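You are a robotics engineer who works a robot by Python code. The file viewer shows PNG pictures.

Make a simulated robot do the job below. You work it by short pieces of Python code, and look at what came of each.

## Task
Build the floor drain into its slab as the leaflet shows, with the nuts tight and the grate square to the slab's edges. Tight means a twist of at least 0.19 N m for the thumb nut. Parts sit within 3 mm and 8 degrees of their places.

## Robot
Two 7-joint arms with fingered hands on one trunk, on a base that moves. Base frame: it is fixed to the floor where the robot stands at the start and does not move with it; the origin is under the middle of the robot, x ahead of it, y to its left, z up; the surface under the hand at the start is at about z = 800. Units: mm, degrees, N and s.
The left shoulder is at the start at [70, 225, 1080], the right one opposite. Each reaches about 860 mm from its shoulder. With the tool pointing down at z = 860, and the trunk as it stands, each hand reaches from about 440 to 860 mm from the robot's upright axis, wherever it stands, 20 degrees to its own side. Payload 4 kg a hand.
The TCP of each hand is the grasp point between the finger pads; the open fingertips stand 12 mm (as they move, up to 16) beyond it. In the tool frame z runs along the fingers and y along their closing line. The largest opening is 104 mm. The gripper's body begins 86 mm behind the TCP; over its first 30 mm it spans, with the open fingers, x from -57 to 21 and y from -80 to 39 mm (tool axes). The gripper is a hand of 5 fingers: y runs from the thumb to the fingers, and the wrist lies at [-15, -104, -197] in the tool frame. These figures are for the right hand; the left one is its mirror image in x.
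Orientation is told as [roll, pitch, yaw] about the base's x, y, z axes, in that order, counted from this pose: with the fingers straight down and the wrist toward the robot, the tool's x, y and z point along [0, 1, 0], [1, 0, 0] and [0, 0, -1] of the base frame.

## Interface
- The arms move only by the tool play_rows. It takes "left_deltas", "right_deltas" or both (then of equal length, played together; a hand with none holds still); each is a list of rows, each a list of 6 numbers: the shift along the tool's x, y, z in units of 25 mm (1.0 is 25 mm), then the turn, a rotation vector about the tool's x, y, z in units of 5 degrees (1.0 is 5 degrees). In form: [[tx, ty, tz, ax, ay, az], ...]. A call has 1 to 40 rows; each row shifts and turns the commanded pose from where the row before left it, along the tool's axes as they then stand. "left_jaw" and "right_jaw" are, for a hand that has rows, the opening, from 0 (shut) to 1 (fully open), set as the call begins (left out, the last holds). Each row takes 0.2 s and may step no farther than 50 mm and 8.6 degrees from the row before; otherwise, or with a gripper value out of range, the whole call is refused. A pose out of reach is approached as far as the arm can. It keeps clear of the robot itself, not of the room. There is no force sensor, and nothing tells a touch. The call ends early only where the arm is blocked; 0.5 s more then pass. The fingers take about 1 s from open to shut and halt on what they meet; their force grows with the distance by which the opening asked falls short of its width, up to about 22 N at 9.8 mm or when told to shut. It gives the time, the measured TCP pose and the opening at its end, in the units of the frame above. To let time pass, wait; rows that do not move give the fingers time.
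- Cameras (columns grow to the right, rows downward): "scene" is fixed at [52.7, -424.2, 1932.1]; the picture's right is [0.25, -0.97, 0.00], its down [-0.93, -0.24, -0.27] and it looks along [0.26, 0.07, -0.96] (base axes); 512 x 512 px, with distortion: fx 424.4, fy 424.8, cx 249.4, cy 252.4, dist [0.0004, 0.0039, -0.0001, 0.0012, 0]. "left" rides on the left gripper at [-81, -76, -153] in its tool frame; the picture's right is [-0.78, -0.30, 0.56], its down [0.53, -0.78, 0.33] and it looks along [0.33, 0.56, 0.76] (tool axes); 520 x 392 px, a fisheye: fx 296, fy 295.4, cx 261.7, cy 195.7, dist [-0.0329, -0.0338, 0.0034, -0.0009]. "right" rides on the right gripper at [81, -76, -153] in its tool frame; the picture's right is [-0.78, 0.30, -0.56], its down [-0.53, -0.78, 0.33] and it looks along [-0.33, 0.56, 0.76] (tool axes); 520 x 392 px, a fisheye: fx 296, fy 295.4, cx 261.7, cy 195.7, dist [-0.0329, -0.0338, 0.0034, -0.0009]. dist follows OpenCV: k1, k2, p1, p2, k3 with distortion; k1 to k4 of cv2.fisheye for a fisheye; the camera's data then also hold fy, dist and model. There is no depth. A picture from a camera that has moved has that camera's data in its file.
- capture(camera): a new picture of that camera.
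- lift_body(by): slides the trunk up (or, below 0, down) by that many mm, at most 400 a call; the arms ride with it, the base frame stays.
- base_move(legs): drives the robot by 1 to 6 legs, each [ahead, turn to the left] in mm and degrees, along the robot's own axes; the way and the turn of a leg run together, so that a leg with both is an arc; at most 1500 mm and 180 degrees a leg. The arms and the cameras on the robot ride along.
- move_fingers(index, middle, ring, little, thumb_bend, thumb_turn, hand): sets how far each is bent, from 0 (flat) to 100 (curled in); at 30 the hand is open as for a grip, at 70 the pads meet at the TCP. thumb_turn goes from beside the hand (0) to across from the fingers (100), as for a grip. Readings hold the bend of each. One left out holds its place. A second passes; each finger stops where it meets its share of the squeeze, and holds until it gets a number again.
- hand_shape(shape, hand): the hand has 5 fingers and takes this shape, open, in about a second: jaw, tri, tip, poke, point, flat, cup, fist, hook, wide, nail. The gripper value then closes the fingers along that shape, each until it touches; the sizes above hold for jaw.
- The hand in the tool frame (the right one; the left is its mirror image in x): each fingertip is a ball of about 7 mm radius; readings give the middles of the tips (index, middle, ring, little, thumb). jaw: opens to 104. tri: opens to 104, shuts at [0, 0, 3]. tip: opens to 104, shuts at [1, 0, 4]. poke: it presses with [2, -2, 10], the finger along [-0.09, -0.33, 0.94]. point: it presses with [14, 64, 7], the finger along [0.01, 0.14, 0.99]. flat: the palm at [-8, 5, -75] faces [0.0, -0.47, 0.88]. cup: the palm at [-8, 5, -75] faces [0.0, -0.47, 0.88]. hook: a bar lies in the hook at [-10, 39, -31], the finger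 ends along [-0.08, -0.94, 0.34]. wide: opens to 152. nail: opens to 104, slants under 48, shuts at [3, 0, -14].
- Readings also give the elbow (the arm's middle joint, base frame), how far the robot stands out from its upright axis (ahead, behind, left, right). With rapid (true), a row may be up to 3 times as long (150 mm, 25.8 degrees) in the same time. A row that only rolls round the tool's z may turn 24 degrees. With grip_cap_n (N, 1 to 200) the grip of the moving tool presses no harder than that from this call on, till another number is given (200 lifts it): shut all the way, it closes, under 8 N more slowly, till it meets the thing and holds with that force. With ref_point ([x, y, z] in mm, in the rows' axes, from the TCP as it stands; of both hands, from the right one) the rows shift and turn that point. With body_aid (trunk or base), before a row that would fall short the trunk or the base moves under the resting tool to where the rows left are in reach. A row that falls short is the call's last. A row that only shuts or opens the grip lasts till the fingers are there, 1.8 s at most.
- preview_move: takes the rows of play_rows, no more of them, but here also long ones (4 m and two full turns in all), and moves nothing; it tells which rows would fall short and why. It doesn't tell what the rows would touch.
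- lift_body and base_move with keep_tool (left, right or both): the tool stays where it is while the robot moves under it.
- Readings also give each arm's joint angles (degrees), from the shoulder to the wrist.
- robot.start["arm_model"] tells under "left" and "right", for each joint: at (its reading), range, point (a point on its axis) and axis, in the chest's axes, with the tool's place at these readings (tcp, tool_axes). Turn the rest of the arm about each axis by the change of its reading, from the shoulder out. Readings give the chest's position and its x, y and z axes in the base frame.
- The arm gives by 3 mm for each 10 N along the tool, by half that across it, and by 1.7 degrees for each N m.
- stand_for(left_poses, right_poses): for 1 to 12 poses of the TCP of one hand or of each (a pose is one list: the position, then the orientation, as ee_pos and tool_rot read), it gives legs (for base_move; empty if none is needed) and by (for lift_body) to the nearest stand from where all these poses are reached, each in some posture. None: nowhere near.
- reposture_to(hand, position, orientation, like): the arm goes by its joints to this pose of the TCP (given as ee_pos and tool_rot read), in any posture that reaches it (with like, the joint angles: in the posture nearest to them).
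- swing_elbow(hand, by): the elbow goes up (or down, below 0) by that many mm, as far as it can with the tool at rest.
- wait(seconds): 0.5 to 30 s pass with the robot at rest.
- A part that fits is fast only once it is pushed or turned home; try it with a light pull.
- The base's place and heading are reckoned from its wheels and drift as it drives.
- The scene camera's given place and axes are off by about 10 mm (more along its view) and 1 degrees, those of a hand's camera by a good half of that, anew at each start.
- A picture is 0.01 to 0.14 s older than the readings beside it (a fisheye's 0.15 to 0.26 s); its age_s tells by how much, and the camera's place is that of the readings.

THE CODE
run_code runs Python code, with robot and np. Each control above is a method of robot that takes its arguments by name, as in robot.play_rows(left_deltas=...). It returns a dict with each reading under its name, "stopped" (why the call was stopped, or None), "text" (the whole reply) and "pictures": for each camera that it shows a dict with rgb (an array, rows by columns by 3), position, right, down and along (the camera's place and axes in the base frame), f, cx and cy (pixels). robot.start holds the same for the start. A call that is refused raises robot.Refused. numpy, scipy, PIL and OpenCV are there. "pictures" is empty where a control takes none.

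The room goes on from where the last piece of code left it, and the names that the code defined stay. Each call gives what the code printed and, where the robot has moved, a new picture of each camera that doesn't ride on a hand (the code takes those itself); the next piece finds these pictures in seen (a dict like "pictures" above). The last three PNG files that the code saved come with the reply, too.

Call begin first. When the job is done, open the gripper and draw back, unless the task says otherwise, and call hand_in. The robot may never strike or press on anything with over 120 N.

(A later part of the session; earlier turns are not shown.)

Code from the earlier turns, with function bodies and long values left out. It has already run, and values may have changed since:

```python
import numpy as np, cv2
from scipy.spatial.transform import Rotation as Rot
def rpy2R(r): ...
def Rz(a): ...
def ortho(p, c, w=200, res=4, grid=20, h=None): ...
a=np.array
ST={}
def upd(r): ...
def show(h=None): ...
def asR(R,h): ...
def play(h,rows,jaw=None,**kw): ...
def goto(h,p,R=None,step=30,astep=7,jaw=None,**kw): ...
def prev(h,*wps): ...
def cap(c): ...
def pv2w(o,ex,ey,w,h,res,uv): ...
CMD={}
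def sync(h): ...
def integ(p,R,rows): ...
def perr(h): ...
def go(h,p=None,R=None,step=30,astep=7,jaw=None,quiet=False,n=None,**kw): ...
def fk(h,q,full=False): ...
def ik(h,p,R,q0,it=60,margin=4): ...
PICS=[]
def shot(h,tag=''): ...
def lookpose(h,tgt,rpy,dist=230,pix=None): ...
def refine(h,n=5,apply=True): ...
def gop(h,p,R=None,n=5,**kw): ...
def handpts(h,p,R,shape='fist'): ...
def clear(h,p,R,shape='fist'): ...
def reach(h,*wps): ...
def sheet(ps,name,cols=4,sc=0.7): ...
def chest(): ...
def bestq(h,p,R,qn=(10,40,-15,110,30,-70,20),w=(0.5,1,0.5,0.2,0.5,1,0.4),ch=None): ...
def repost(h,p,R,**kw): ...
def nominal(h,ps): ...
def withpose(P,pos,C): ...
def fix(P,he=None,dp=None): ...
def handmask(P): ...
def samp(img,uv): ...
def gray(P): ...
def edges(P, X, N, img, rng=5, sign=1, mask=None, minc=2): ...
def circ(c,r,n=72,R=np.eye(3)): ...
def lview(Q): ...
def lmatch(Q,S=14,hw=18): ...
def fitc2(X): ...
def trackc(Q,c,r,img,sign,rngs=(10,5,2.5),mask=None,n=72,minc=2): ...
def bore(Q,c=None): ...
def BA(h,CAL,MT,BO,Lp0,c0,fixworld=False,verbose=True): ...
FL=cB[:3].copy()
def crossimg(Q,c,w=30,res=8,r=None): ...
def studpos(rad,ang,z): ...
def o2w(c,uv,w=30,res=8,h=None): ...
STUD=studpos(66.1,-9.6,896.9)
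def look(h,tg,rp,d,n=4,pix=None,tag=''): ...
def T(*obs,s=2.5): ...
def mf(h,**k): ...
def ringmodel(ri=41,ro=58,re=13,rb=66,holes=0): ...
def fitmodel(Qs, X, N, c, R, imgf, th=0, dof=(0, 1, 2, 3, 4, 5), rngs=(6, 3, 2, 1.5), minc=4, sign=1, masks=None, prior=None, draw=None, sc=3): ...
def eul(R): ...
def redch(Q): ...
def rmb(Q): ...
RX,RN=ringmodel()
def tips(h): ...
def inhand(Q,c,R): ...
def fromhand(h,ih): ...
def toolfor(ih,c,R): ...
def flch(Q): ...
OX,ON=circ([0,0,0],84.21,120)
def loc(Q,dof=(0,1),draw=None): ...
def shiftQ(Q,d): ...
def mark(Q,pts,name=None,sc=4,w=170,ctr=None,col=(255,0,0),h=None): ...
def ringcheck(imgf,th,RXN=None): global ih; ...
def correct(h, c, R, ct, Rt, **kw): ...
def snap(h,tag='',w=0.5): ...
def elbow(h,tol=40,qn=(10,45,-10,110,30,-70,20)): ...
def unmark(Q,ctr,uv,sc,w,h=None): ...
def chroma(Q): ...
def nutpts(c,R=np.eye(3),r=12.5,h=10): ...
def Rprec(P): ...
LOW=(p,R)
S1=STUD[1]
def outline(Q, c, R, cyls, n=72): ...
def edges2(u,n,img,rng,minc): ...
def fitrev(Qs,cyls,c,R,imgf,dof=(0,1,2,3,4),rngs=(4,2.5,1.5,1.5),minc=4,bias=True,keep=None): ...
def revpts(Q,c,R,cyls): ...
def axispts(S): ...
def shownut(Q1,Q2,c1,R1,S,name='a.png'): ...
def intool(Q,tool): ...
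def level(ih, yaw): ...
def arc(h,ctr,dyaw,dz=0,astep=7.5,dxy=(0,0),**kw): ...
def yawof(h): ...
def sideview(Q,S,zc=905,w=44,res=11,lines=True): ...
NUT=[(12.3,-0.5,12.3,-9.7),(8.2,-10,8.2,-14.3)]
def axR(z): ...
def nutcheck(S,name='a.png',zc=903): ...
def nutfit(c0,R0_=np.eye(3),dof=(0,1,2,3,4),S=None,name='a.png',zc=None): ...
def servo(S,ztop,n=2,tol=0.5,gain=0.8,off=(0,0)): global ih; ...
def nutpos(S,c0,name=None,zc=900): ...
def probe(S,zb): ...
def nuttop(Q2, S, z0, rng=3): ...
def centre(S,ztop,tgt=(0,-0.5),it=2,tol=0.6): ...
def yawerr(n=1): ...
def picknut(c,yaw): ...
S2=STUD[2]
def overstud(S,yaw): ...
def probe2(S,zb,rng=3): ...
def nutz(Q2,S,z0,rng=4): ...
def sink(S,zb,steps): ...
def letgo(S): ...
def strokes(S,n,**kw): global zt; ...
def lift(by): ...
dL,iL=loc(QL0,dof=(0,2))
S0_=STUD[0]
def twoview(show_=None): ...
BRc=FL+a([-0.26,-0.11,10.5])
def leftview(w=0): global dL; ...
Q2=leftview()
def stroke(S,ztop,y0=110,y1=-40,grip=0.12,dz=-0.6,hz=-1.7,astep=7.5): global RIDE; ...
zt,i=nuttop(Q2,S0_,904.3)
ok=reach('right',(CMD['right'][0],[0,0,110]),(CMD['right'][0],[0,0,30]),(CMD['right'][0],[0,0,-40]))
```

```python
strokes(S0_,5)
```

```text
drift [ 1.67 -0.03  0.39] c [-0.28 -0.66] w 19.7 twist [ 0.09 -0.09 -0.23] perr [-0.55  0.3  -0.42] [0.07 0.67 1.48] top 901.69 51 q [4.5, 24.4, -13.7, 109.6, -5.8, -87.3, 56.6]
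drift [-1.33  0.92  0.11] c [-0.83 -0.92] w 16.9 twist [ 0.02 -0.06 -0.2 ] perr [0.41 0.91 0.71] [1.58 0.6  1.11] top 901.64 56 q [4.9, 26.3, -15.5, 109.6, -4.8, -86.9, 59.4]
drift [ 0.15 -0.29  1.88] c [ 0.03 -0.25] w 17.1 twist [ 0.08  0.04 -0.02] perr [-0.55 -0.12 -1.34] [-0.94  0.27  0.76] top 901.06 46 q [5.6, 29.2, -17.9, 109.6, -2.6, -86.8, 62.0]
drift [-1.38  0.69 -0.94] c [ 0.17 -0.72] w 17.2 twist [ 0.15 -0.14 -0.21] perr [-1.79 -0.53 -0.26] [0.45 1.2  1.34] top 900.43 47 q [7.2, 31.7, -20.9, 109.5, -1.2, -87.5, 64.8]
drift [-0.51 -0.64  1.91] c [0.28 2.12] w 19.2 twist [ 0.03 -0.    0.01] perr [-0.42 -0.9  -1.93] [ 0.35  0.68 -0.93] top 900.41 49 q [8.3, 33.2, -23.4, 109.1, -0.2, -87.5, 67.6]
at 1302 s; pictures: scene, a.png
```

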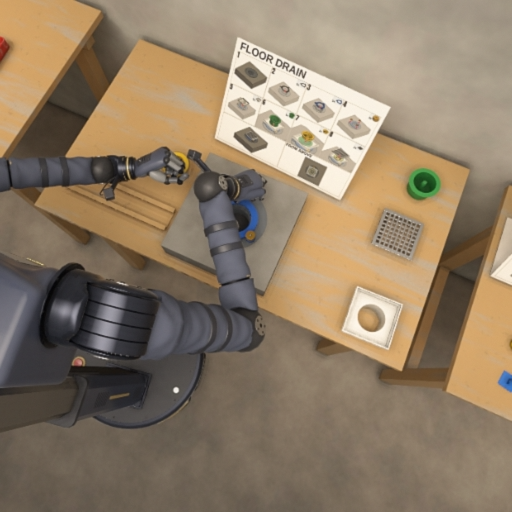

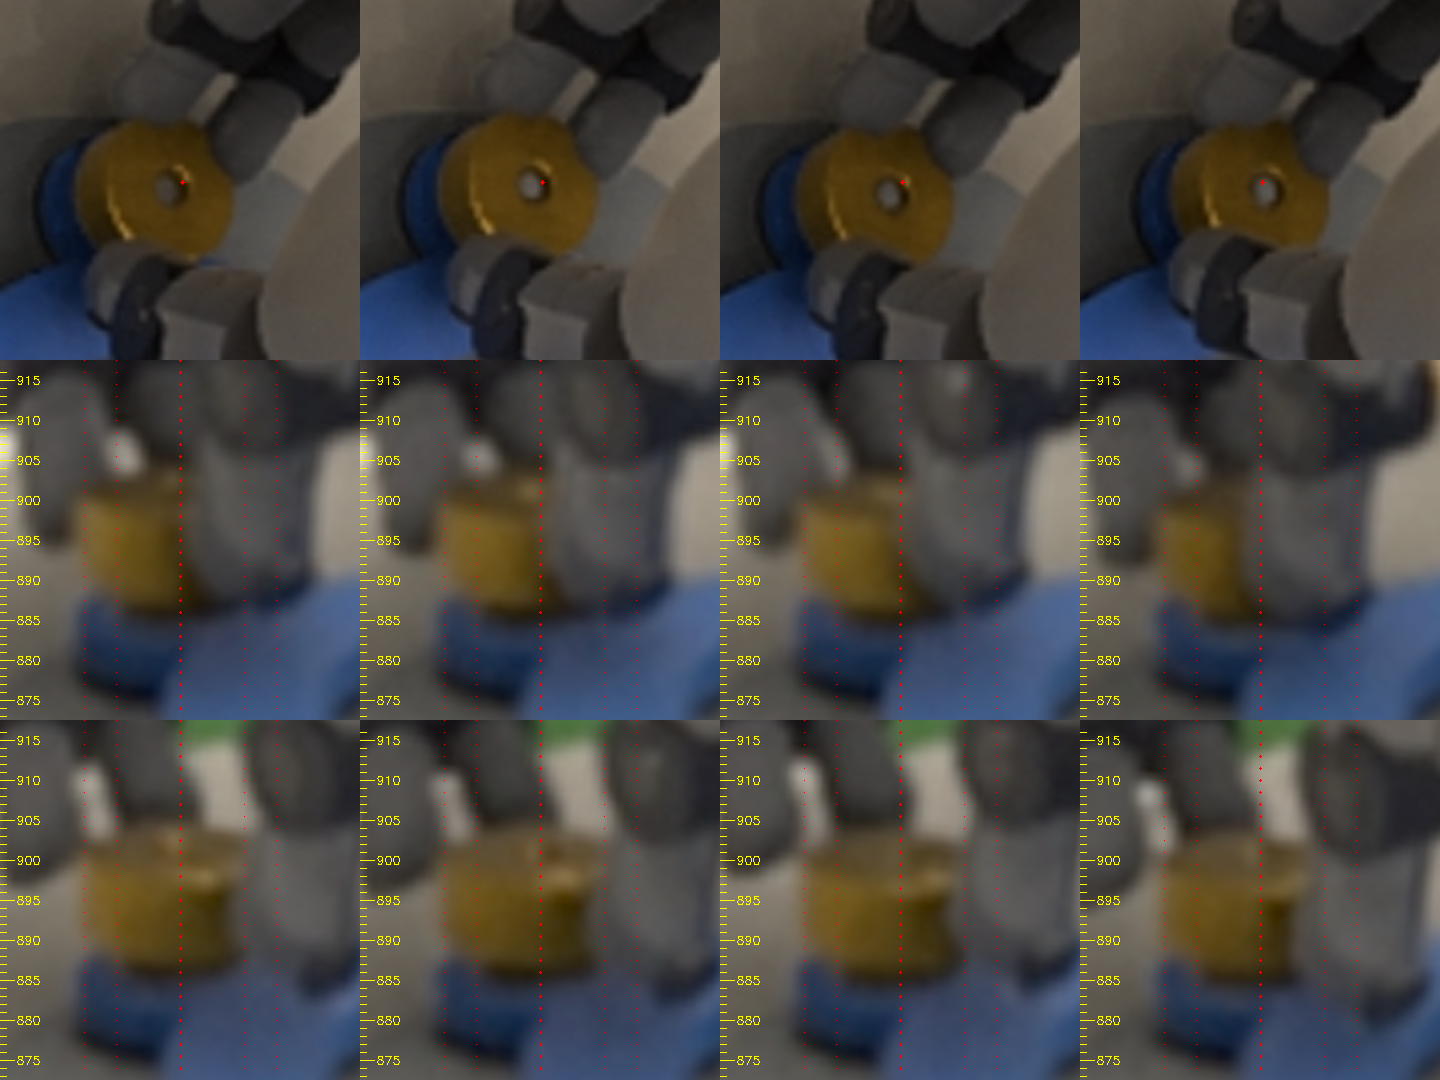

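```python
def setup(S,y0,ztop=900.5,hz=-2.5):
    arc('right',S,y0-yawof('right'))
    Rt=rpy2R([0,0,y0]);p=a([S[0],S[1],ztop])-Rt@a([0,0.8,hz])
    go('right',p+a([0,0,1.5]),Rt,quiet=True);refine('right',5);go('right',p,Rt,quiet=True);return centre(S,ztop,(0,0.8))[0]
def turnlog(c,n,st=-5,pics=True):
    L=[];ims=[]
    for k in range(n+1):
        if k: arc('right',c,st,0,astep=2.5)
        upd(robot.wait(seconds=0.5));P=shot('right');e=np.degrees(Rot.from_matrix(Rprec(P)@CMD['right'][1].T).as_rotvec())
        L.append(np.r_[yawof('right'),e,perr('right')[0],a(ST['right_fingertips'])[[0,1,4],0],ST['right_grip_width']])
        ims.append(mark(fix(P),[c],None,3,80))
    return a(L),ims
c=setup(S0_,60)
L0,_=turnlog(c,9)
c=setup(S0_,60)
go('right',jaw=0.0,n=6,quiet=True,grip_cap_n=200)
L1,ims=turnlog(c,9)
go('right',jaw=0.36,n=3,quiet=True);upd(robot.wait(seconds=0.5));print('released',yawerr())
print(L0[:,:4].T);print(L1);sheet(ims,'a.png',5,1.2)
print(nuttop(leftview(),S0_,900.4))
```

```text
released [ 0.22 -0.24  0.31]
[[60.   55.   50.   45.   40.   35.   30.   25.   20.   15.  ]
 [ 0.04  0.03  0.04  0.34  0.27  0.4   0.22  0.31  0.37 -0.05]
 [ 0.27  0.25  0.43 -0.04  0.27  0.3   0.25  0.17  0.2   0.11]
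 [ 0.21  0.26  0.35  0.08  0.35  0.22  0.39  0.25  0.21  0.02]]
[[ 60.     0.17   0.22  -0.01  -0.57   0.52   0.5    9.1   -8.3    0.4   16.8 ]
 [ 55.     0.32  -0.03   0.11  -0.44   0.39   0.3    9.6   -8.3    0.2   16.1 ]
 [ 50.     0.42   0.07   0.57  -0.62   0.36   0.3    9.6   -8.3    0.2   15.8 ]
 [ 45.     0.12   0.08   0.24  -0.69   0.53   0.3    9.5  -10.2    0.2   15.9 ]
 [ 40.     0.27   0.02   0.42  -1.47   0.5   -1.2    7.6  -10.2    0.2   16.4 ]
 [ 35.    -0.07  -0.11   0.11  -1.05   0.16  -1.4    7.6   -8.8   -0.3   16.  ]
 [ 30.     0.21  -0.17   0.38  -1.33   0.22  -1.3    7.6   -8.8   -0.3   15.8 ]
 [ 25.     0.25  -0.13   0.26  -1.42   0.19  -1.3    7.6   -8.8   -0.3   15.7 ]
 [ 20.     0.23  -0.14   0.2   -1.61   0.65  -1.3    7.6   -8.8    0.    15.7 ]
 [ 15.     0.43  -0.22   0.48  -1.4    0.41  -1.3    7.6  -10.6    0.    15.7 ]]
(np.float64(900.458483773099), {'n': [83], 'inl': 77, 'mad': 0.17, 'b': array([-0.9])})
at 1346 s; pictures: scene, a.png
```

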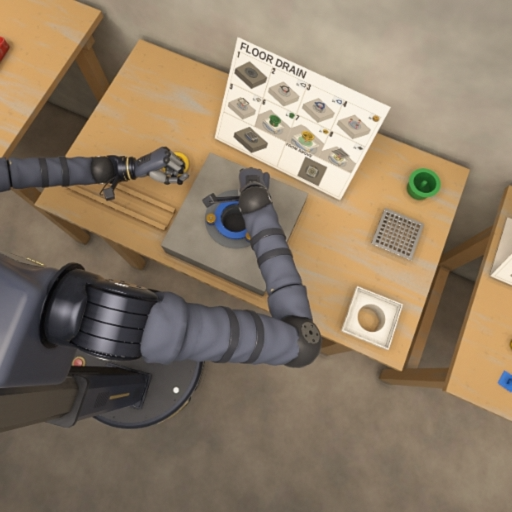

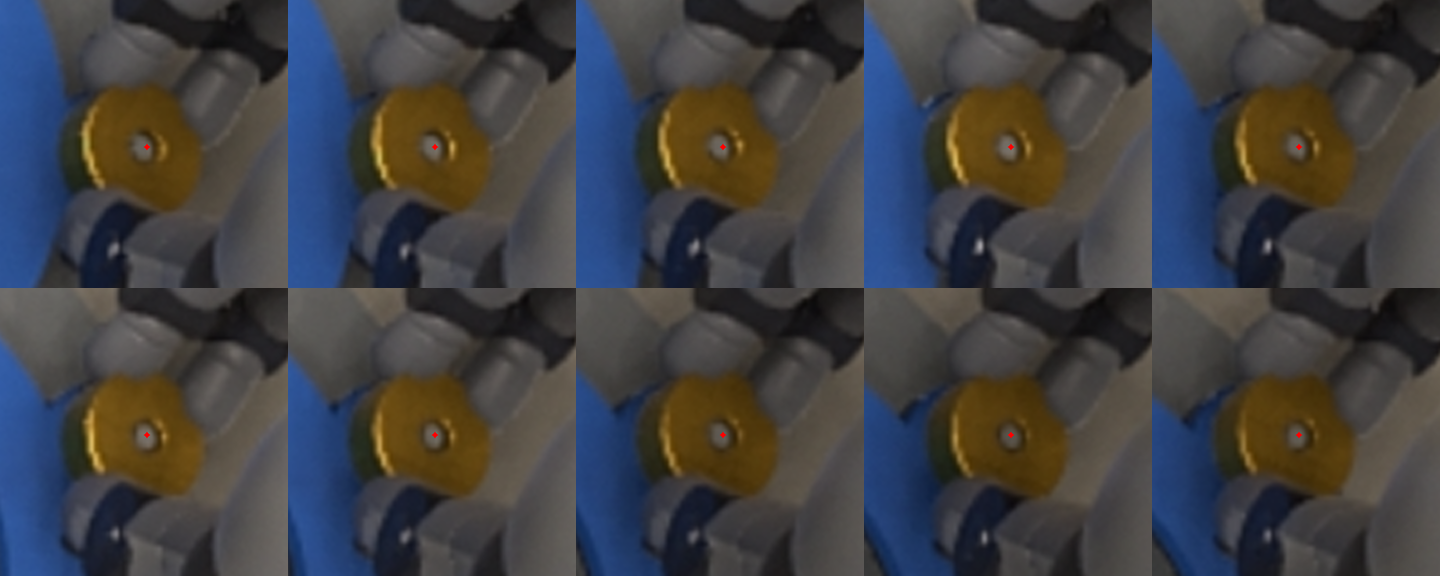

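```python
def nutface(P,S,ztop=900.5,res=8):
    Q=fix(P);c,R,i=fitrev([Q],NUT,[S[0],S[1],ztop],np.eye(3),chroma,dof=(0,1),rngs=(5,2.5,1.5))
    return ortho(Q,c,26,res,0)
def enh(im):
    g=im.astype(np.float32)[...,:2].mean(-1);H=g.shape[0];yy,xx=np.mgrid[:H,:H];r=np.hypot(xx-H/2,yy-H/2)/(H/26)
    m=((r>4.8)&(r<10.3)&(im[...,2]<0.45*im[...,0])).astype(np.float32);m=cv2.erode(m,np.ones((5,5)))
    bl=cv2.GaussianBlur(g*m,(0,0),20)/(cv2.GaussianBlur(m,(0,0),20)+1e-6);d=cv2.GaussianBlur((g/(bl+1e-6)-1)*m,(0,0),3)
    return d*m,m
Ps=[p for p in PICS if p['h']=='right'][-10:]
F=[nutface(p,S0_) for p in Ps]
sheet([np.dstack([np.clip(128+enh(f)[0]*3000,0,255).astype(np.uint8)]*3) for f in F],'a.png',5,1.3)
```

```text
at 1346 s; pictures: a.png
```

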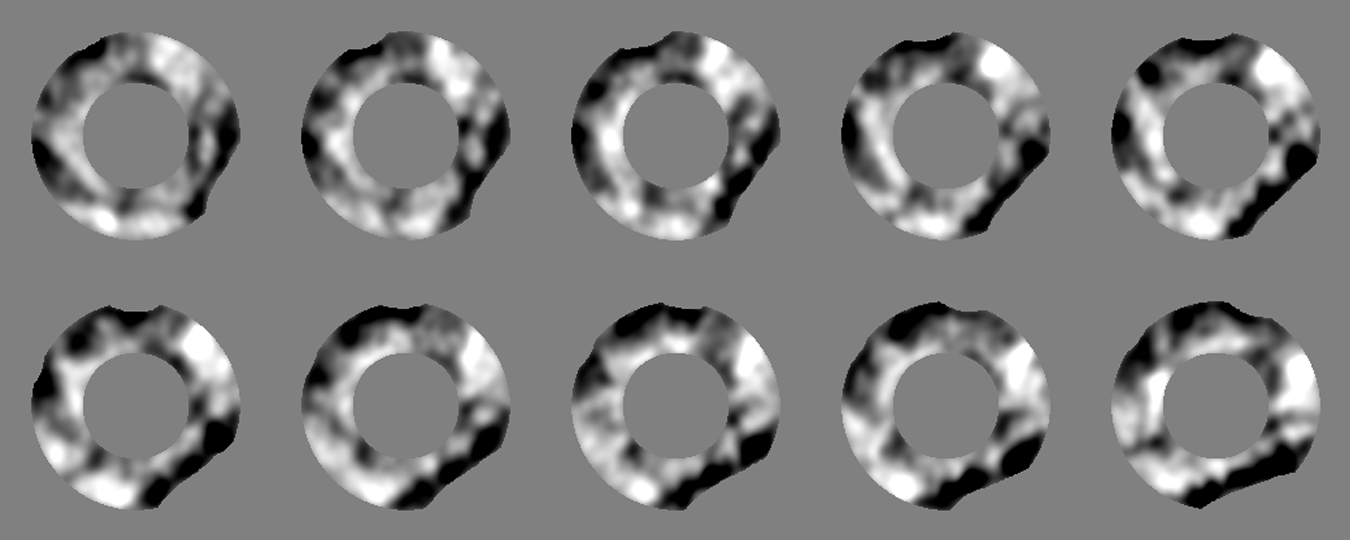

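```python
def face(S,yaw=20,n=4):
    go('right',jaw=0.7,quiet=True)
    go('right',CMD['right'][0]*[1,1,0]+a([0,0,912]),quiet=True)
    Rt=rpy2R([0,0,yaw]);go('right',a([S[0],S[1],900.5])+Rt@a([-25,10,-14]),Rt,quiet=True);upd(robot.wait(seconds=0.6))
    im=np.mean([nutface(shot('right'),S).astype(np.float32) for k in range(n)],0)
    return im
def back(S,yaw):
    go('right',a([S[0],S[1],912]),[0,0,yaw],jaw=0.36,quiet=True)
def tex(im,s=10):
    g=im[...,:2].mean(-1);H=g.shape[0];yy,xx=np.mgrid[:H,:H];r=np.hypot(xx-H/2,yy-H/2)/(H/26)
    m=((r>5)&(r<10.3)).astype(np.float32);bl=cv2.GaussianBlur(g*m,(0,0),s)/(cv2.GaussianBlur(m,(0,0),s)+1e-6)
    return cv2.GaussianBlur((g/(bl+1e-6)-1)*m,(0,0),2)*m
def rotof(f1,f2):
    t1,t2=tex(f1),tex(f2);H=t1.shape[0];an=np.arange(-180,180,1.)
    cc=a([np.corrcoef(cv2.warpAffine(t1,cv2.getRotationMatrix2D((H/2,H/2),-x,1),(H,H)).ravel(),t2.ravel())[0,1] for x in an])
    pk=[k for k in range(360) if cc[k]>cc[k-1] and cc[k]>=cc[(k+1)%360]];pk.sort(key=lambda k:-cc[k])
    return [(int(an[k]),round(float(cc[k]),2)) for k in pk[:3]]
def showf(Fs): sheet([np.dstack([np.clip(128+tex(f)*5000,0,255).astype(np.uint8)]*3) for f in Fs]+[f.astype(np.uint8) for f in Fs],'b.png',len(Fs),1.5)
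f1=face(S0_);back(S0_,70);c=setup(S0_,70)
go('right',jaw=0.0,n=6,quiet=True)
L1,ims=turnlog(c,6,-10)
go('right',jaw=0.36,n=3,quiet=True);upd(robot.wait(seconds=0.5));print('released',yawerr());print(L1);sheet(ims,'a.png',4,1.4)
f2=face(S0_);print(rotof(f1,f2));showf([f1,f2])
```

```text
released [ 0.22  0.11 -0.19]
[[ 70.     0.28  -0.05  -0.09  -0.87  -0.98  -2.1    7.8  -10.4    0.3   18.1 ]
 [ 60.     0.09   0.     0.23  -0.73  -0.52  -0.8    9.3   -9.3   -1.1   16.7 ]
 [ 50.     0.35   0.17   0.25  -0.6   -0.39  -0.9    8.    -9.    -1.    16.1 ]
 [ 40.     0.35   0.33   0.29  -0.18  -0.58  -0.9    8.    -9.2    0.9   15.8 ]
 [ 30.     0.14   0.11   0.36   0.52  -1.39  -0.8    9.5   -9.7   -0.9   15.8 ]
 [ 20.     0.37   0.36   0.04   0.7   -1.72  -0.7    9.5  -10.3    0.2   15.7 ]
 [ 10.     0.16  -0.01   0.01   0.95  -2.06  -1.4    8.5   -8.2    0.5   15.7 ]]
[(2, 0.3), (-30, 0.18), (37, 0.16)]
at 1378 s; pictures: scene, a.png, b.png
```

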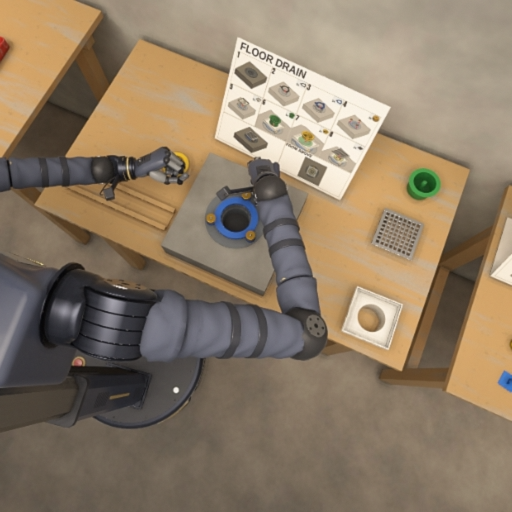

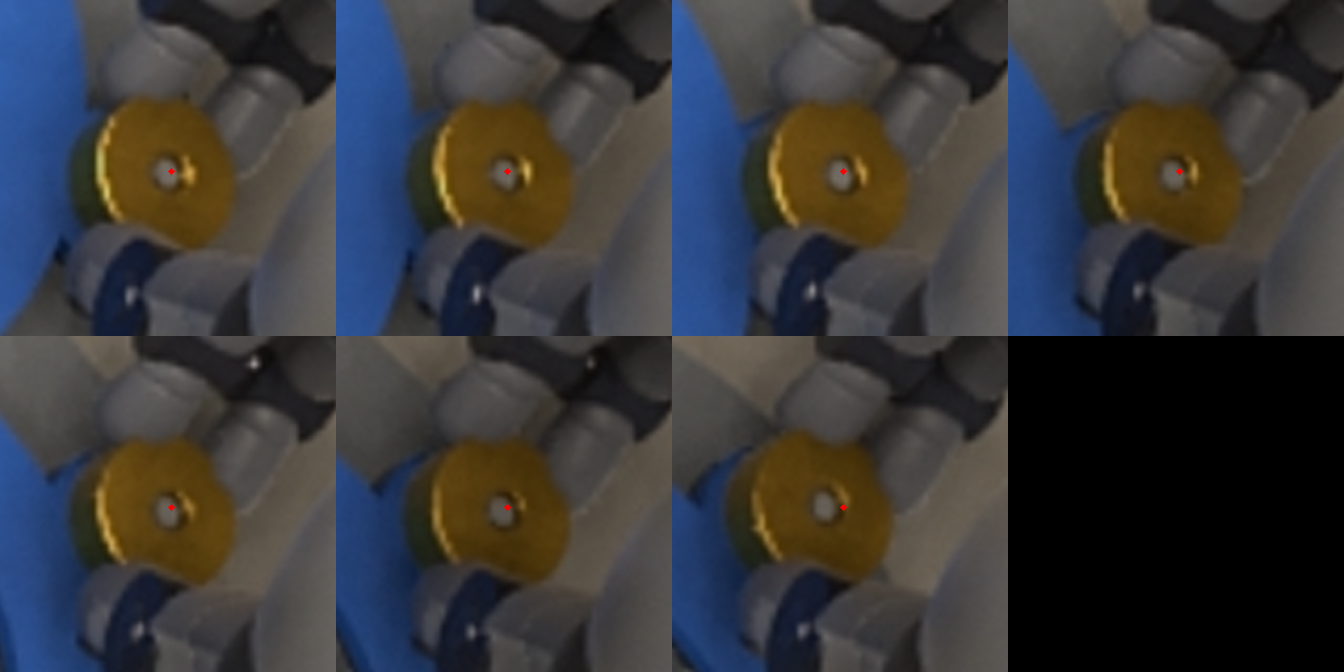

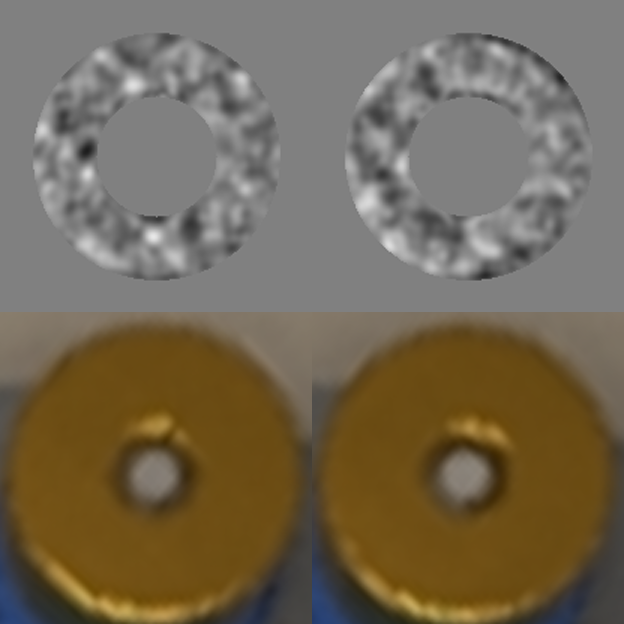

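```python
back(S0_,70);c=setup(S0_,70,hz=-2.8)
go('right',jaw=0.0,n=8,quiet=True)
def handz():
    Q=fix(shot('right'));c,R,i=fitmodel([Q],RX,RN,BRc,Rz(-9.55),rmb,6,dof=(0,1,2),rngs=(8,4,2,1.5));return BRc-c,i['inl'],Q
d0,n0,Q=handz();print(d0,n0,ST['right_grip_width'],perr('right')[0]);ims=[mark(Q,[c],None,4,90)];p0=CMD['right'][0].copy()
for k in (1,2,3):
    go('right',p0+a([0,0,3*k]),n=1,quiet=True);pe=perr('right')[0];upd(robot.wait(seconds=0.5));d,n,Q=handz();ims.append(mark(Q,[c],None,4,90))
    print(3*k,'reading',pe,perr('right')[0],'camera',d-d0,n,ST['right_grip_width'],a(ST['right_fingertips'])[[0,1,4],2])
    if d[2]-d0[2]>-1.5*k: break
go('right',jaw=0.36,n=3,quiet=True);sheet(ims,'a.png',4,1);print(perr('right'))
```

```text
[0.82 0.12 0.12] 118 17.5 [ 1.39 -0.13 -0.7 ]
3 reading [ 1.29 -1.03 -1.5 ] [ 1.59 -1.33 -1.6 ] camera [ 0.29 -1.07 -2.05] 114 15.1 [4.4 4.4 2.7]
6 reading [ 1.49 -1.23 -4.  ] [ 1.29 -0.93 -4.  ] camera [ 0.13 -1.   -4.47] 115 14.9 [4.2 3.7 2.7]
9 reading [ 0.39 -0.73 -7.  ] [ 0.29 -0.83 -6.8 ] camera [-0.04 -1.09 -6.93] 121 14.8 [4.2 3.7 2.7]
(array([-0.51, -1.53, -0.6 ]), array([-0.19,  0.07, -0.1 ]))
at 1395 s; pictures: scene, a.png
```

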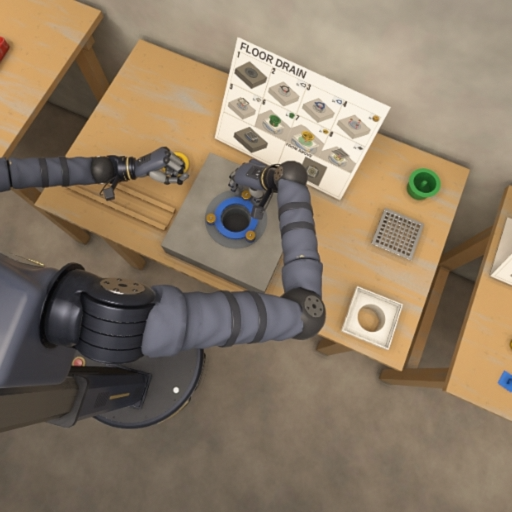

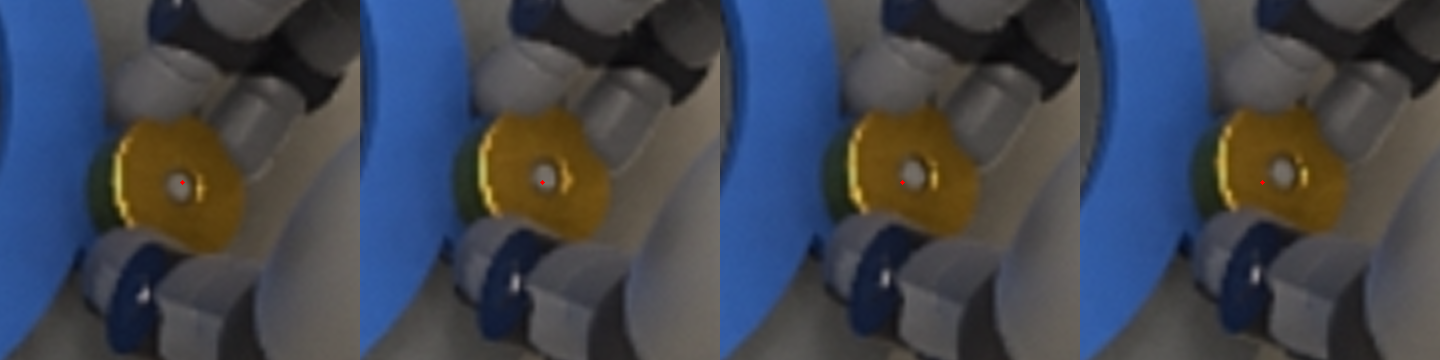

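```python
def tighten(S,y0=100,n=10,st=-10,ztop=900.4,hz=-2.8):
    c=setup(S,y0,ztop,hz);upd(robot.wait(seconds=0.5));e0=yawerr()
    go('right',jaw=0.0,n=8,quiet=True);upd(robot.wait(seconds=1.5))
    L,ims=turnlog(c,n,st)
    go('right',jaw=0.36,n=3,quiet=True);upd(robot.wait(seconds=0.5));e1=yawerr()
    print('before',e0,'released',e1,'drop %.2f'%(L[-1,3]-e1[2]),'top',nuttop(leftview(),S,ztop)[0].round(2),ST['right_joint angles']);print(L);sheet(ims[-10:],'a.png',5,1.2)
    return L
L=tighten(S0_)
```

```text
before [-0.14  0.02  0.05] released [-0.17 -0.13  0.01] drop 0.13 top 900.42 [8.8, 53.8, -30.5, 109.1, 26.3, -56.2, 41.3]
[[100.    -0.04   0.14   0.21  -0.15   0.68  -0.1    9.3  -10.    -1.2   14.1 ]
 [ 90.    -0.05   0.02   0.32  -0.94  -1.6   -0.7    8.7   -8.6   -2.3   13.4 ]
 [ 80.     0.13  -0.06   0.01  -2.35   2.4   -1.3    9.4   -7.1    2.2   13.5 ]
 [ 70.     0.05   0.06   0.23  -4.48   1.56  -0.5    8.3   -7.5   -0.7   12.9 ]
 [ 60.     0.04   0.1    0.53  -3.34   2.2   -1.7    8.6   -4.9   -1.4   12.8 ]
 [ 50.     0.04   0.16   0.39  -0.72   1.61  -1.4    9.5   -6.9    0.    12.8 ]
 [ 40.    -0.14   0.05   0.3   -1.55   1.11  -1.    10.5   -8.7   -0.9   12.4 ]
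 [ 30.     0.11  -0.06   0.62   0.3   -0.2   -0.7   10.5   -8.7   -0.2   12.5 ]
 [ 20.     0.13  -0.32   0.75   0.4   -0.12  -0.7    8.5   -8.7   -0.2   12.5 ]
 [ 10.     0.47  -0.4    0.12   2.57   2.76  -2.2    7.6  -11.4   14.1    9.8 ]
 [  0.     0.12  -0.62   0.14   4.9    2.36   0.5    7.9   -5.4   14.1    3.3 ]]
at 1428 s; pictures: scene, a.png
```

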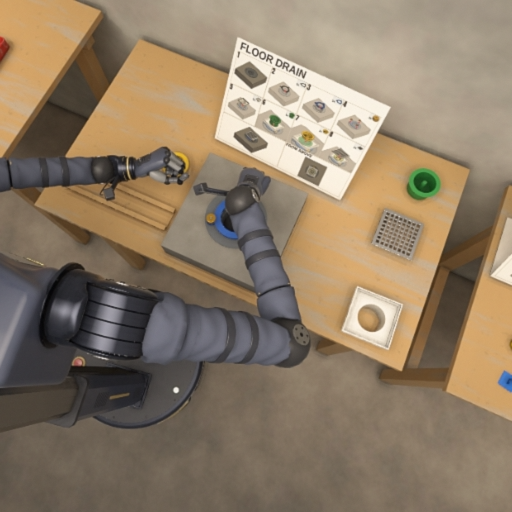

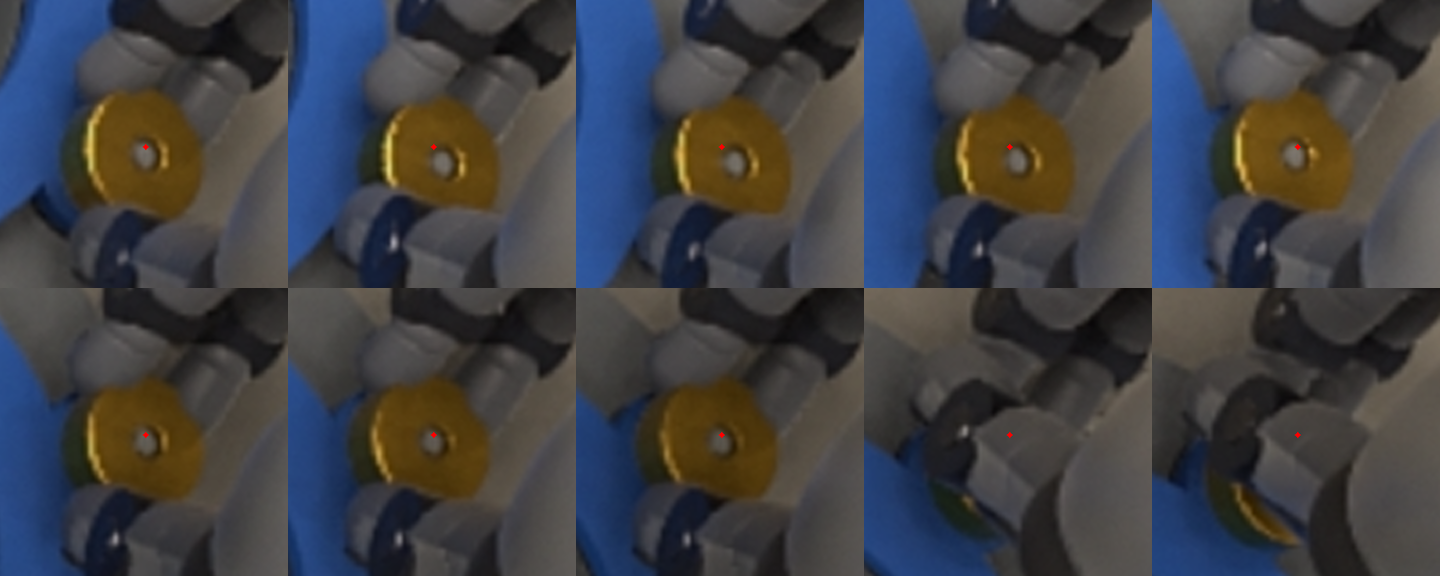

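```python
def short(S,y0=50,ang=-30,ztop=900.4,hz=-2.8):
    c=setup(S,y0,ztop,hz);upd(robot.wait(seconds=0.5));e0=yawerr();p0=perr('right')[0]
    go('right',jaw=0.0,n=8,quiet=True);upd(robot.wait(seconds=2));ea=yawerr();w=ST['right_grip_width'];f0=a(ST['right_fingertips'])[[0,1,4],0]
    arc('right',c,ang,0,astep=3);upd(robot.wait(seconds=0.5));eb=yawerr();pb=perr('right')[0];f1=a(ST['right_fingertips'])[[0,1,4],0];im=mark(snap('right',w=0),[c],None,4,90)
    go('right',jaw=0.36,n=3,quiet=True);upd(robot.wait(seconds=0.5));e1=yawerr();p1=perr('right')[0]
    print('yawerr open %.2f gripped %.2f turned %.2f released %.2f'%(e0[2],ea[2],eb[2],e1[2]),'drop',(eb-e1),'side',pb-p1,'w',w,'tips x',f0,f1,'top',nuttop(leftview(),S,ztop)[0].round(2))
    return im
ims=[short(S0_) for k in range(3)];sheet(ims,'a.png',3,1.2);show('right')
```

```text
yawerr open 0.26 gripped 0.33 turned 0.68 released 0.41 drop [0.13 0.07 0.26] side [-2.   1.5 -2.5] w 15.1 tips x [ 9.1 -8.6 -0.4] [10.2 -9.5 -2.4] top 900.45
yawerr open -0.15 gripped -0.18 turned 0.07 released -0.20 drop [ 0.09 -0.01  0.27] side [-0.8  2.7 -1.7] w 15.4 tips x [  9.2 -10.4   0.3] [  7.8 -11.2  -3.5] top 900.51
yawerr open -0.00 gripped 0.11 turned 0.14 released -0.03 drop [0.2  0.08 0.17] side [-3.   4.2  0.5] w 15.6 tips x [ 9.  -9.4  0. ] [ 8.5 -7.8 -1.6] top 900.37
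right [489.7, -316.3, 897.1] [-0.1, -0.4, 19.8] w 38.0 J [18.2, 63.0, -43.6, 104.6, 46.3, -40.3, 19.7] elb [136.1, -512.9, 1177.8] t 1483.4
at 1483 s; pictures: scene, a.png
```

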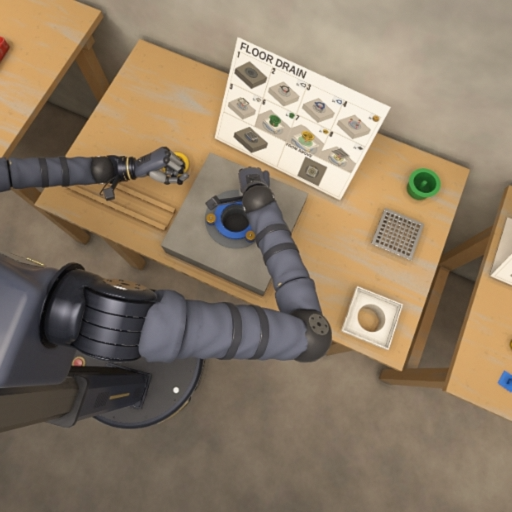

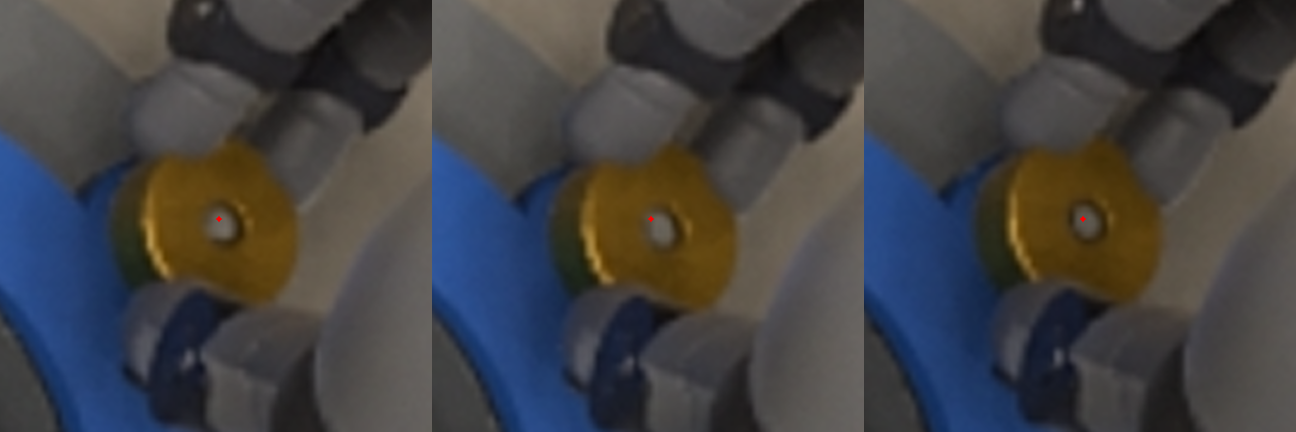

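```python
go('right',CMD['right'][0]+a([0,0,50]),quiet=True)
go('right',[430,-360,1000],[0,0,30],quiet=True)
go('left',LOW[0]+a([0,0,15]),LOW[1],quiet=True);refine('left',4);dL=a([0,0,0.]);leftview(0.5);Q2=leftview();print(dL,[nuttop(Q2,S,900.5)[0].round(2) for S in STUD])
print(repost('right',[430,-360,1020],[0,0,30]))
go('right',[S1[0],S1[1],940],[0,0,30],quiet=True);refine('right',3);go('right',[S1[0],S1[1],912],quiet=True)
L=tighten(S1,y0=80,n=8)
```

```text
[-0.18  0.   -2.42] [np.float64(899.81), np.float64(901.6), np.float64(900.6)]
(array([ -7.51,  47.66,  15.53, 118.97,  64.09, -77.15, -16.5 ]), np.float64(0.00242296092759185))
before [ 0.22 -0.18  0.07] released [ 0.06 -0.04  0.13] drop 0.37 top 901.42 [-16.1, 18.4, -3.9, 126.0, 8.4, -71.1, 14.5]
[[ 80.     0.31  -0.17  -0.06   1.67   2.82   1.2    8.9   -8.2    0.8   14.5 ]
 [ 70.     0.22  -0.17   0.07   0.16   2.23  -0.2    8.8   -7.    -1.9   14.4 ]
 [ 60.     0.2    0.31   0.76  -1.55   4.14  -0.2    8.    -7.3   -2.6   14.  ]
 [ 50.     0.17   0.14   1.02  -0.95   2.45  -0.3    9.3  -13.1    0.4   14.8 ]
 [ 40.     0.07   0.31   0.58  -0.86   2.96  -0.1    9.7  -11.2   -1.4   14.6 ]
 [ 30.     0.58   0.01   0.6    0.14   8.17  -0.5    8.6   -7.5   12.7   11.4 ]
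 [ 20.     0.36  -0.57   0.42   2.64   8.18  -0.1    8.    -6.2   12.8    4.8 ]
 [ 10.     0.51  -0.43   0.44   4.24   6.99   2.1   10.    -3.7   13.1    1.7 ]
 [  0.     0.81  -0.47   0.51   4.55   7.     2.3   10.    -3.7   12.5    1.3 ]]
at 1528 s; pictures: scene, a.png
```

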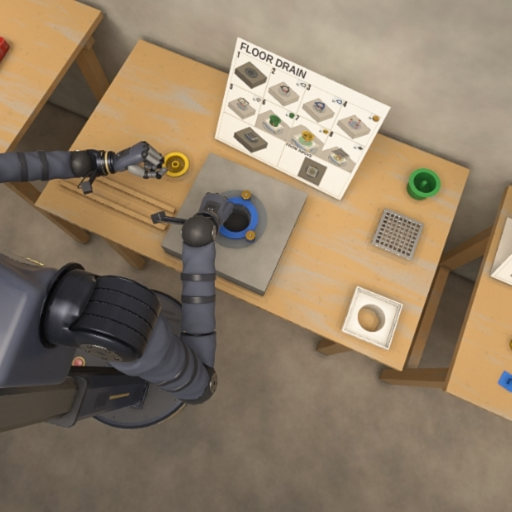

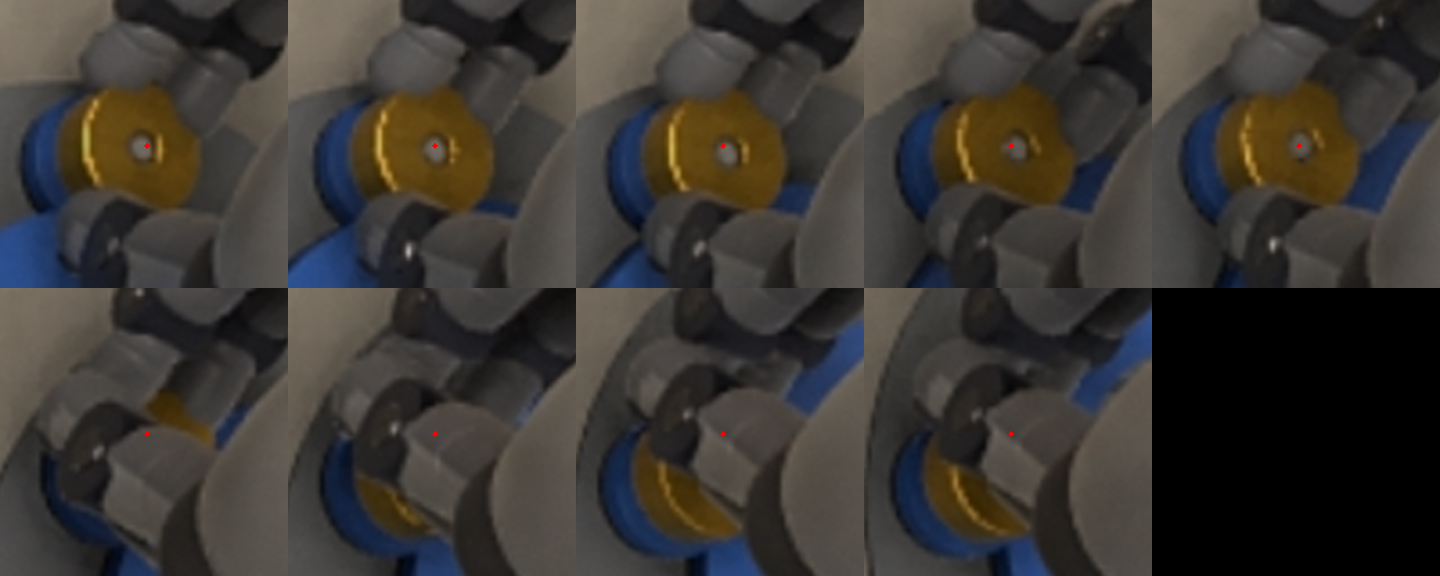

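```python
def tighten(S,y0=80,n=5,st=-7,ztop=900.4,hz=-2.8):
    c=setup(S,y0,ztop,hz);upd(robot.wait(seconds=0.5));e0=yawerr();p0=perr('right')[0]
    go('right',jaw=0.0,n=8,quiet=True);upd(robot.wait(seconds=2));E=[];D=[]
    for k in range(n):
        arc('right',c,st,0,astep=2.5);upd(robot.wait(seconds=0.5));E.append(yawerr()[2]-e0[2]);d=CMD['right'][1].T@(perr('right')[0]-p0);D.append(d[0]);tx=ST['right_fingertips'][4][0]
        if abs(d[0])>4.5 or tx>2: break
    im=mark(snap('right',w=0),[c],None,4,90);w=ST['right_grip_width']
    go('right',jaw=0.36,n=3,quiet=True);upd(robot.wait(seconds=0.5));e1=yawerr()
    print('give',a(E),'released %.2f'%(e1[2]-e0[2]),'side x',a(D),'w',w,'thumb',tx,'top',nuttop(leftview(),S,ztop+.5)[0].round(2))
    return im
ims=[tighten(S1) for k in range(3)];sheet(ims,'a.png',3,1.2);show('right')
```

```text
give [0.06 0.22] released -0.07 side x [0.97 2.89] w 14.3 thumb 2.5 top 901.32
give [0.23 0.35 0.45 0.3  0.36] released 0.02 side x [0.73 3.68 2.04 1.98 1.49] w 13.8 thumb -0.8 top 901.73
give [0.06] released 0.11 side x [1.39] w 15.4 thumb 2.2 top 899.6
right [400.9, -242.0, 897.3] [0.3, 0.0, 73.0] w 38.6 J [2.3, 47.5, -18.0, 107.6, 74.8, -67.6, -53.6] elb [97.5, -463.6, 1101.3] t 1587.5
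at 1588 s; pictures: scene, a.png
```

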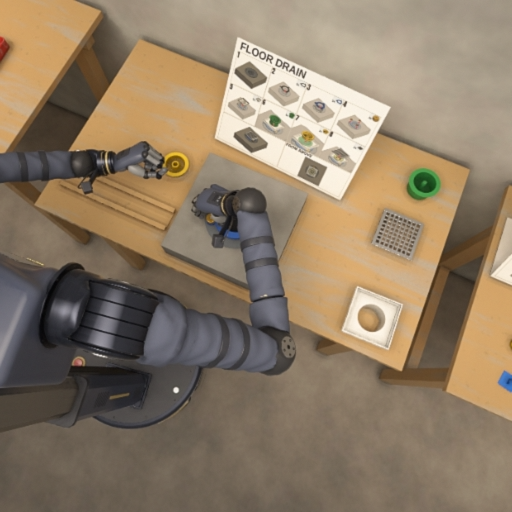

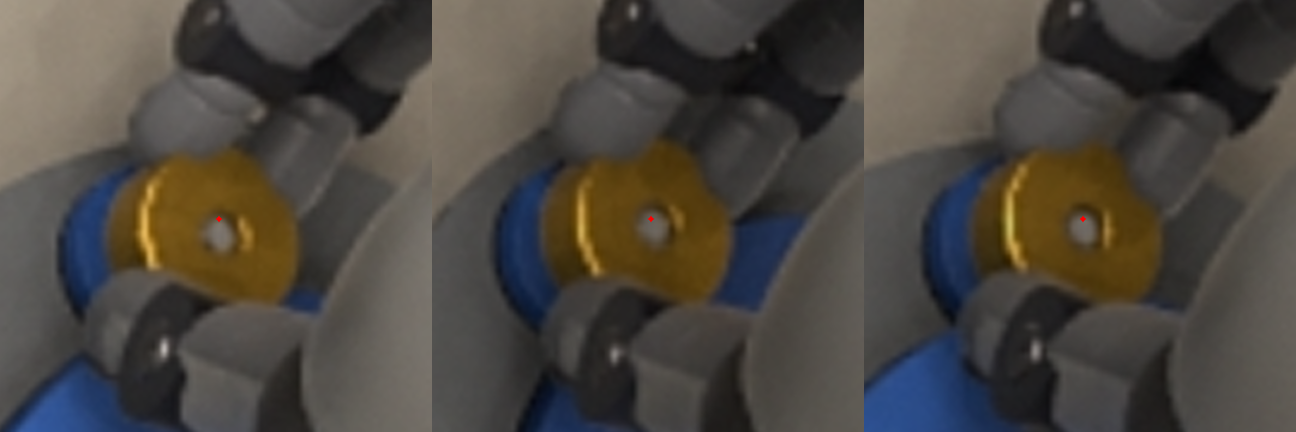

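```python
def firm(S,y0=60,ang=-60,ztop=900.4,hz=-2.8,jaw=0.05,ox=1.3):
    arc('right',S,y0-yawof('right'))
    Rt=rpy2R([0,0,y0]);p=a([S[0],S[1],ztop])-Rt@a([ox,0.8,hz])
    go('right',p+a([0,0,1.5]),Rt,quiet=True);refine('right',5);go('right',p,Rt,quiet=True);c=centre(S,ztop,(ox,0.8))[0]
    upd(robot.wait(seconds=0.5));e0=yawerr();p0=perr('right')[0]
    go('right',jaw=jaw,n=8,quiet=True);upd(robot.wait(seconds=2));w0=ST['right_grip_width']
    arc('right',c,ang,0,astep=4);eb=yawerr();pb=perr('right')[0];upd(robot.wait(seconds=0.5));ec=yawerr();f1=a(ST['right_fingertips'])[[0,1,4],0];im=mark(snap('right',w=0),[c],None,4,90);w=ST['right_grip_width']
    go('right',jaw=0.36,n=3,quiet=True);upd(robot.wait(seconds=0.5));e1=yawerr();p1=perr('right')[0]
    print('give vs open %.2f  vs released %.2f %.2f'%(eb[2]-e0[2],eb[2]-e1[2],ec[2]-e1[2]),'side',CMD['right'][1].T@(pb-p1),'w',w0,w,'tips x',f1,'top',nuttop(leftview(),S,ztop+.4)[0].round(2))
    return im
ims=[firm(S1) for k in range(3)];sheet(ims,'a.png',3,1.2);show('right')
```

```text
give vs open -0.05  vs released -0.05 -0.05 side [-6.5  0.8  0. ] w 16.0 13.5 tips x [ 7.8 -9.7 -3.2] top 901.67
give vs open -0.09  vs released -0.08 -0.16 side [-5.6  0.3  1.8] w 13.7 11.7 tips x [ 9.  -8.6 -3.2] top 901.83
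give vs open -0.23  vs released -0.45 -0.42 side [-5.9  0.6  1.4] w 13.9 12.5 tips x [ 7.7 -9.2 -1.8] top 901.77
right [399.4, -242.3, 898.2] [0.1, 0.0, 0.1] w 37.7 J [-15.4, 25.3, -8.0, 126.2, 9.2, -70.1, 22.0] elb [9.3, -360.4, 1038.1] t 1647.3
at 1647 s; pictures: scene, a.png
```

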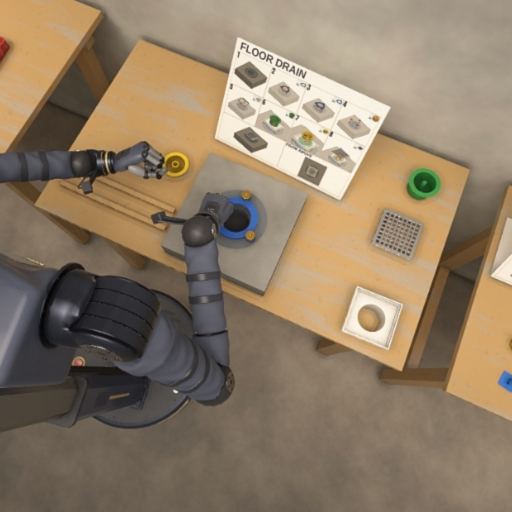

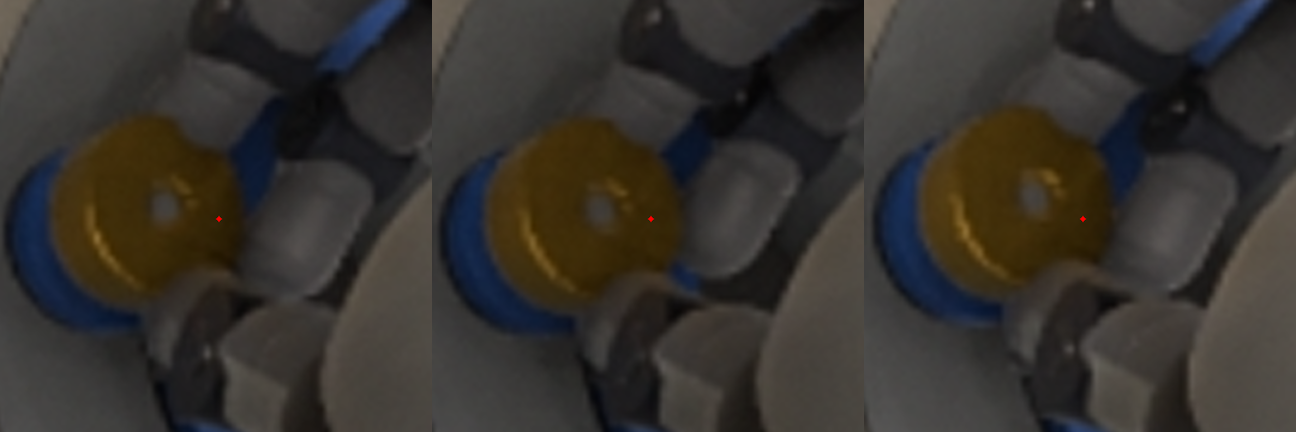

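```python
go('right',CMD['right'][0]+a([0,0,40]),quiet=True)
upd(robot.hand_shape(shape='poke',hand='right'));upd(robot.wait(seconds=1));print(ST['right_fingertips'],ST['right_bend'])
TIP=a([2.6,0.3,3.4])
def truepos():
    Q=fix(shot('right'));c,R,i=fitmodel([Q],RX,RN,BRc,Rz(-9.55),rmb,6,dof=(0,1,2),rngs=(8,4,2,1.5));return BRc-c,i['inl'],Q
Rt=rpy2R([0,0,20]);tp=a([S1[0],S1[1],895.])+Rt@a([-22,1,0])
go('right',tp-Rt@TIP+a([0,0,20]),Rt,quiet=True);refine('right',4);go('right',tp-Rt@TIP,Rt,quiet=True,step=5);upd(robot.wait(seconds=0.5))
d0,n0,Q=truepos();print(d0,n0)
sheet([mark(Q,[tp,[S1[0],S1[1],900.5]],None,5,140),sideview(leftview(),S1,905,70,10)],'a.png',2,1)
```

```text
[[2.3, -0.1, 2.7], [-8.2, -3.4, -47.3], [-24.6, -7.5, -54.9], [-37.3, -7.5, -61.3], [6.2, -2.5, -41.4]] [71.0, 93.0, 95.0, 96.0, 100.0, 100.0]
[ 0.54 -0.88  0.66] 67
at 1657 s; pictures: scene, a.png
```

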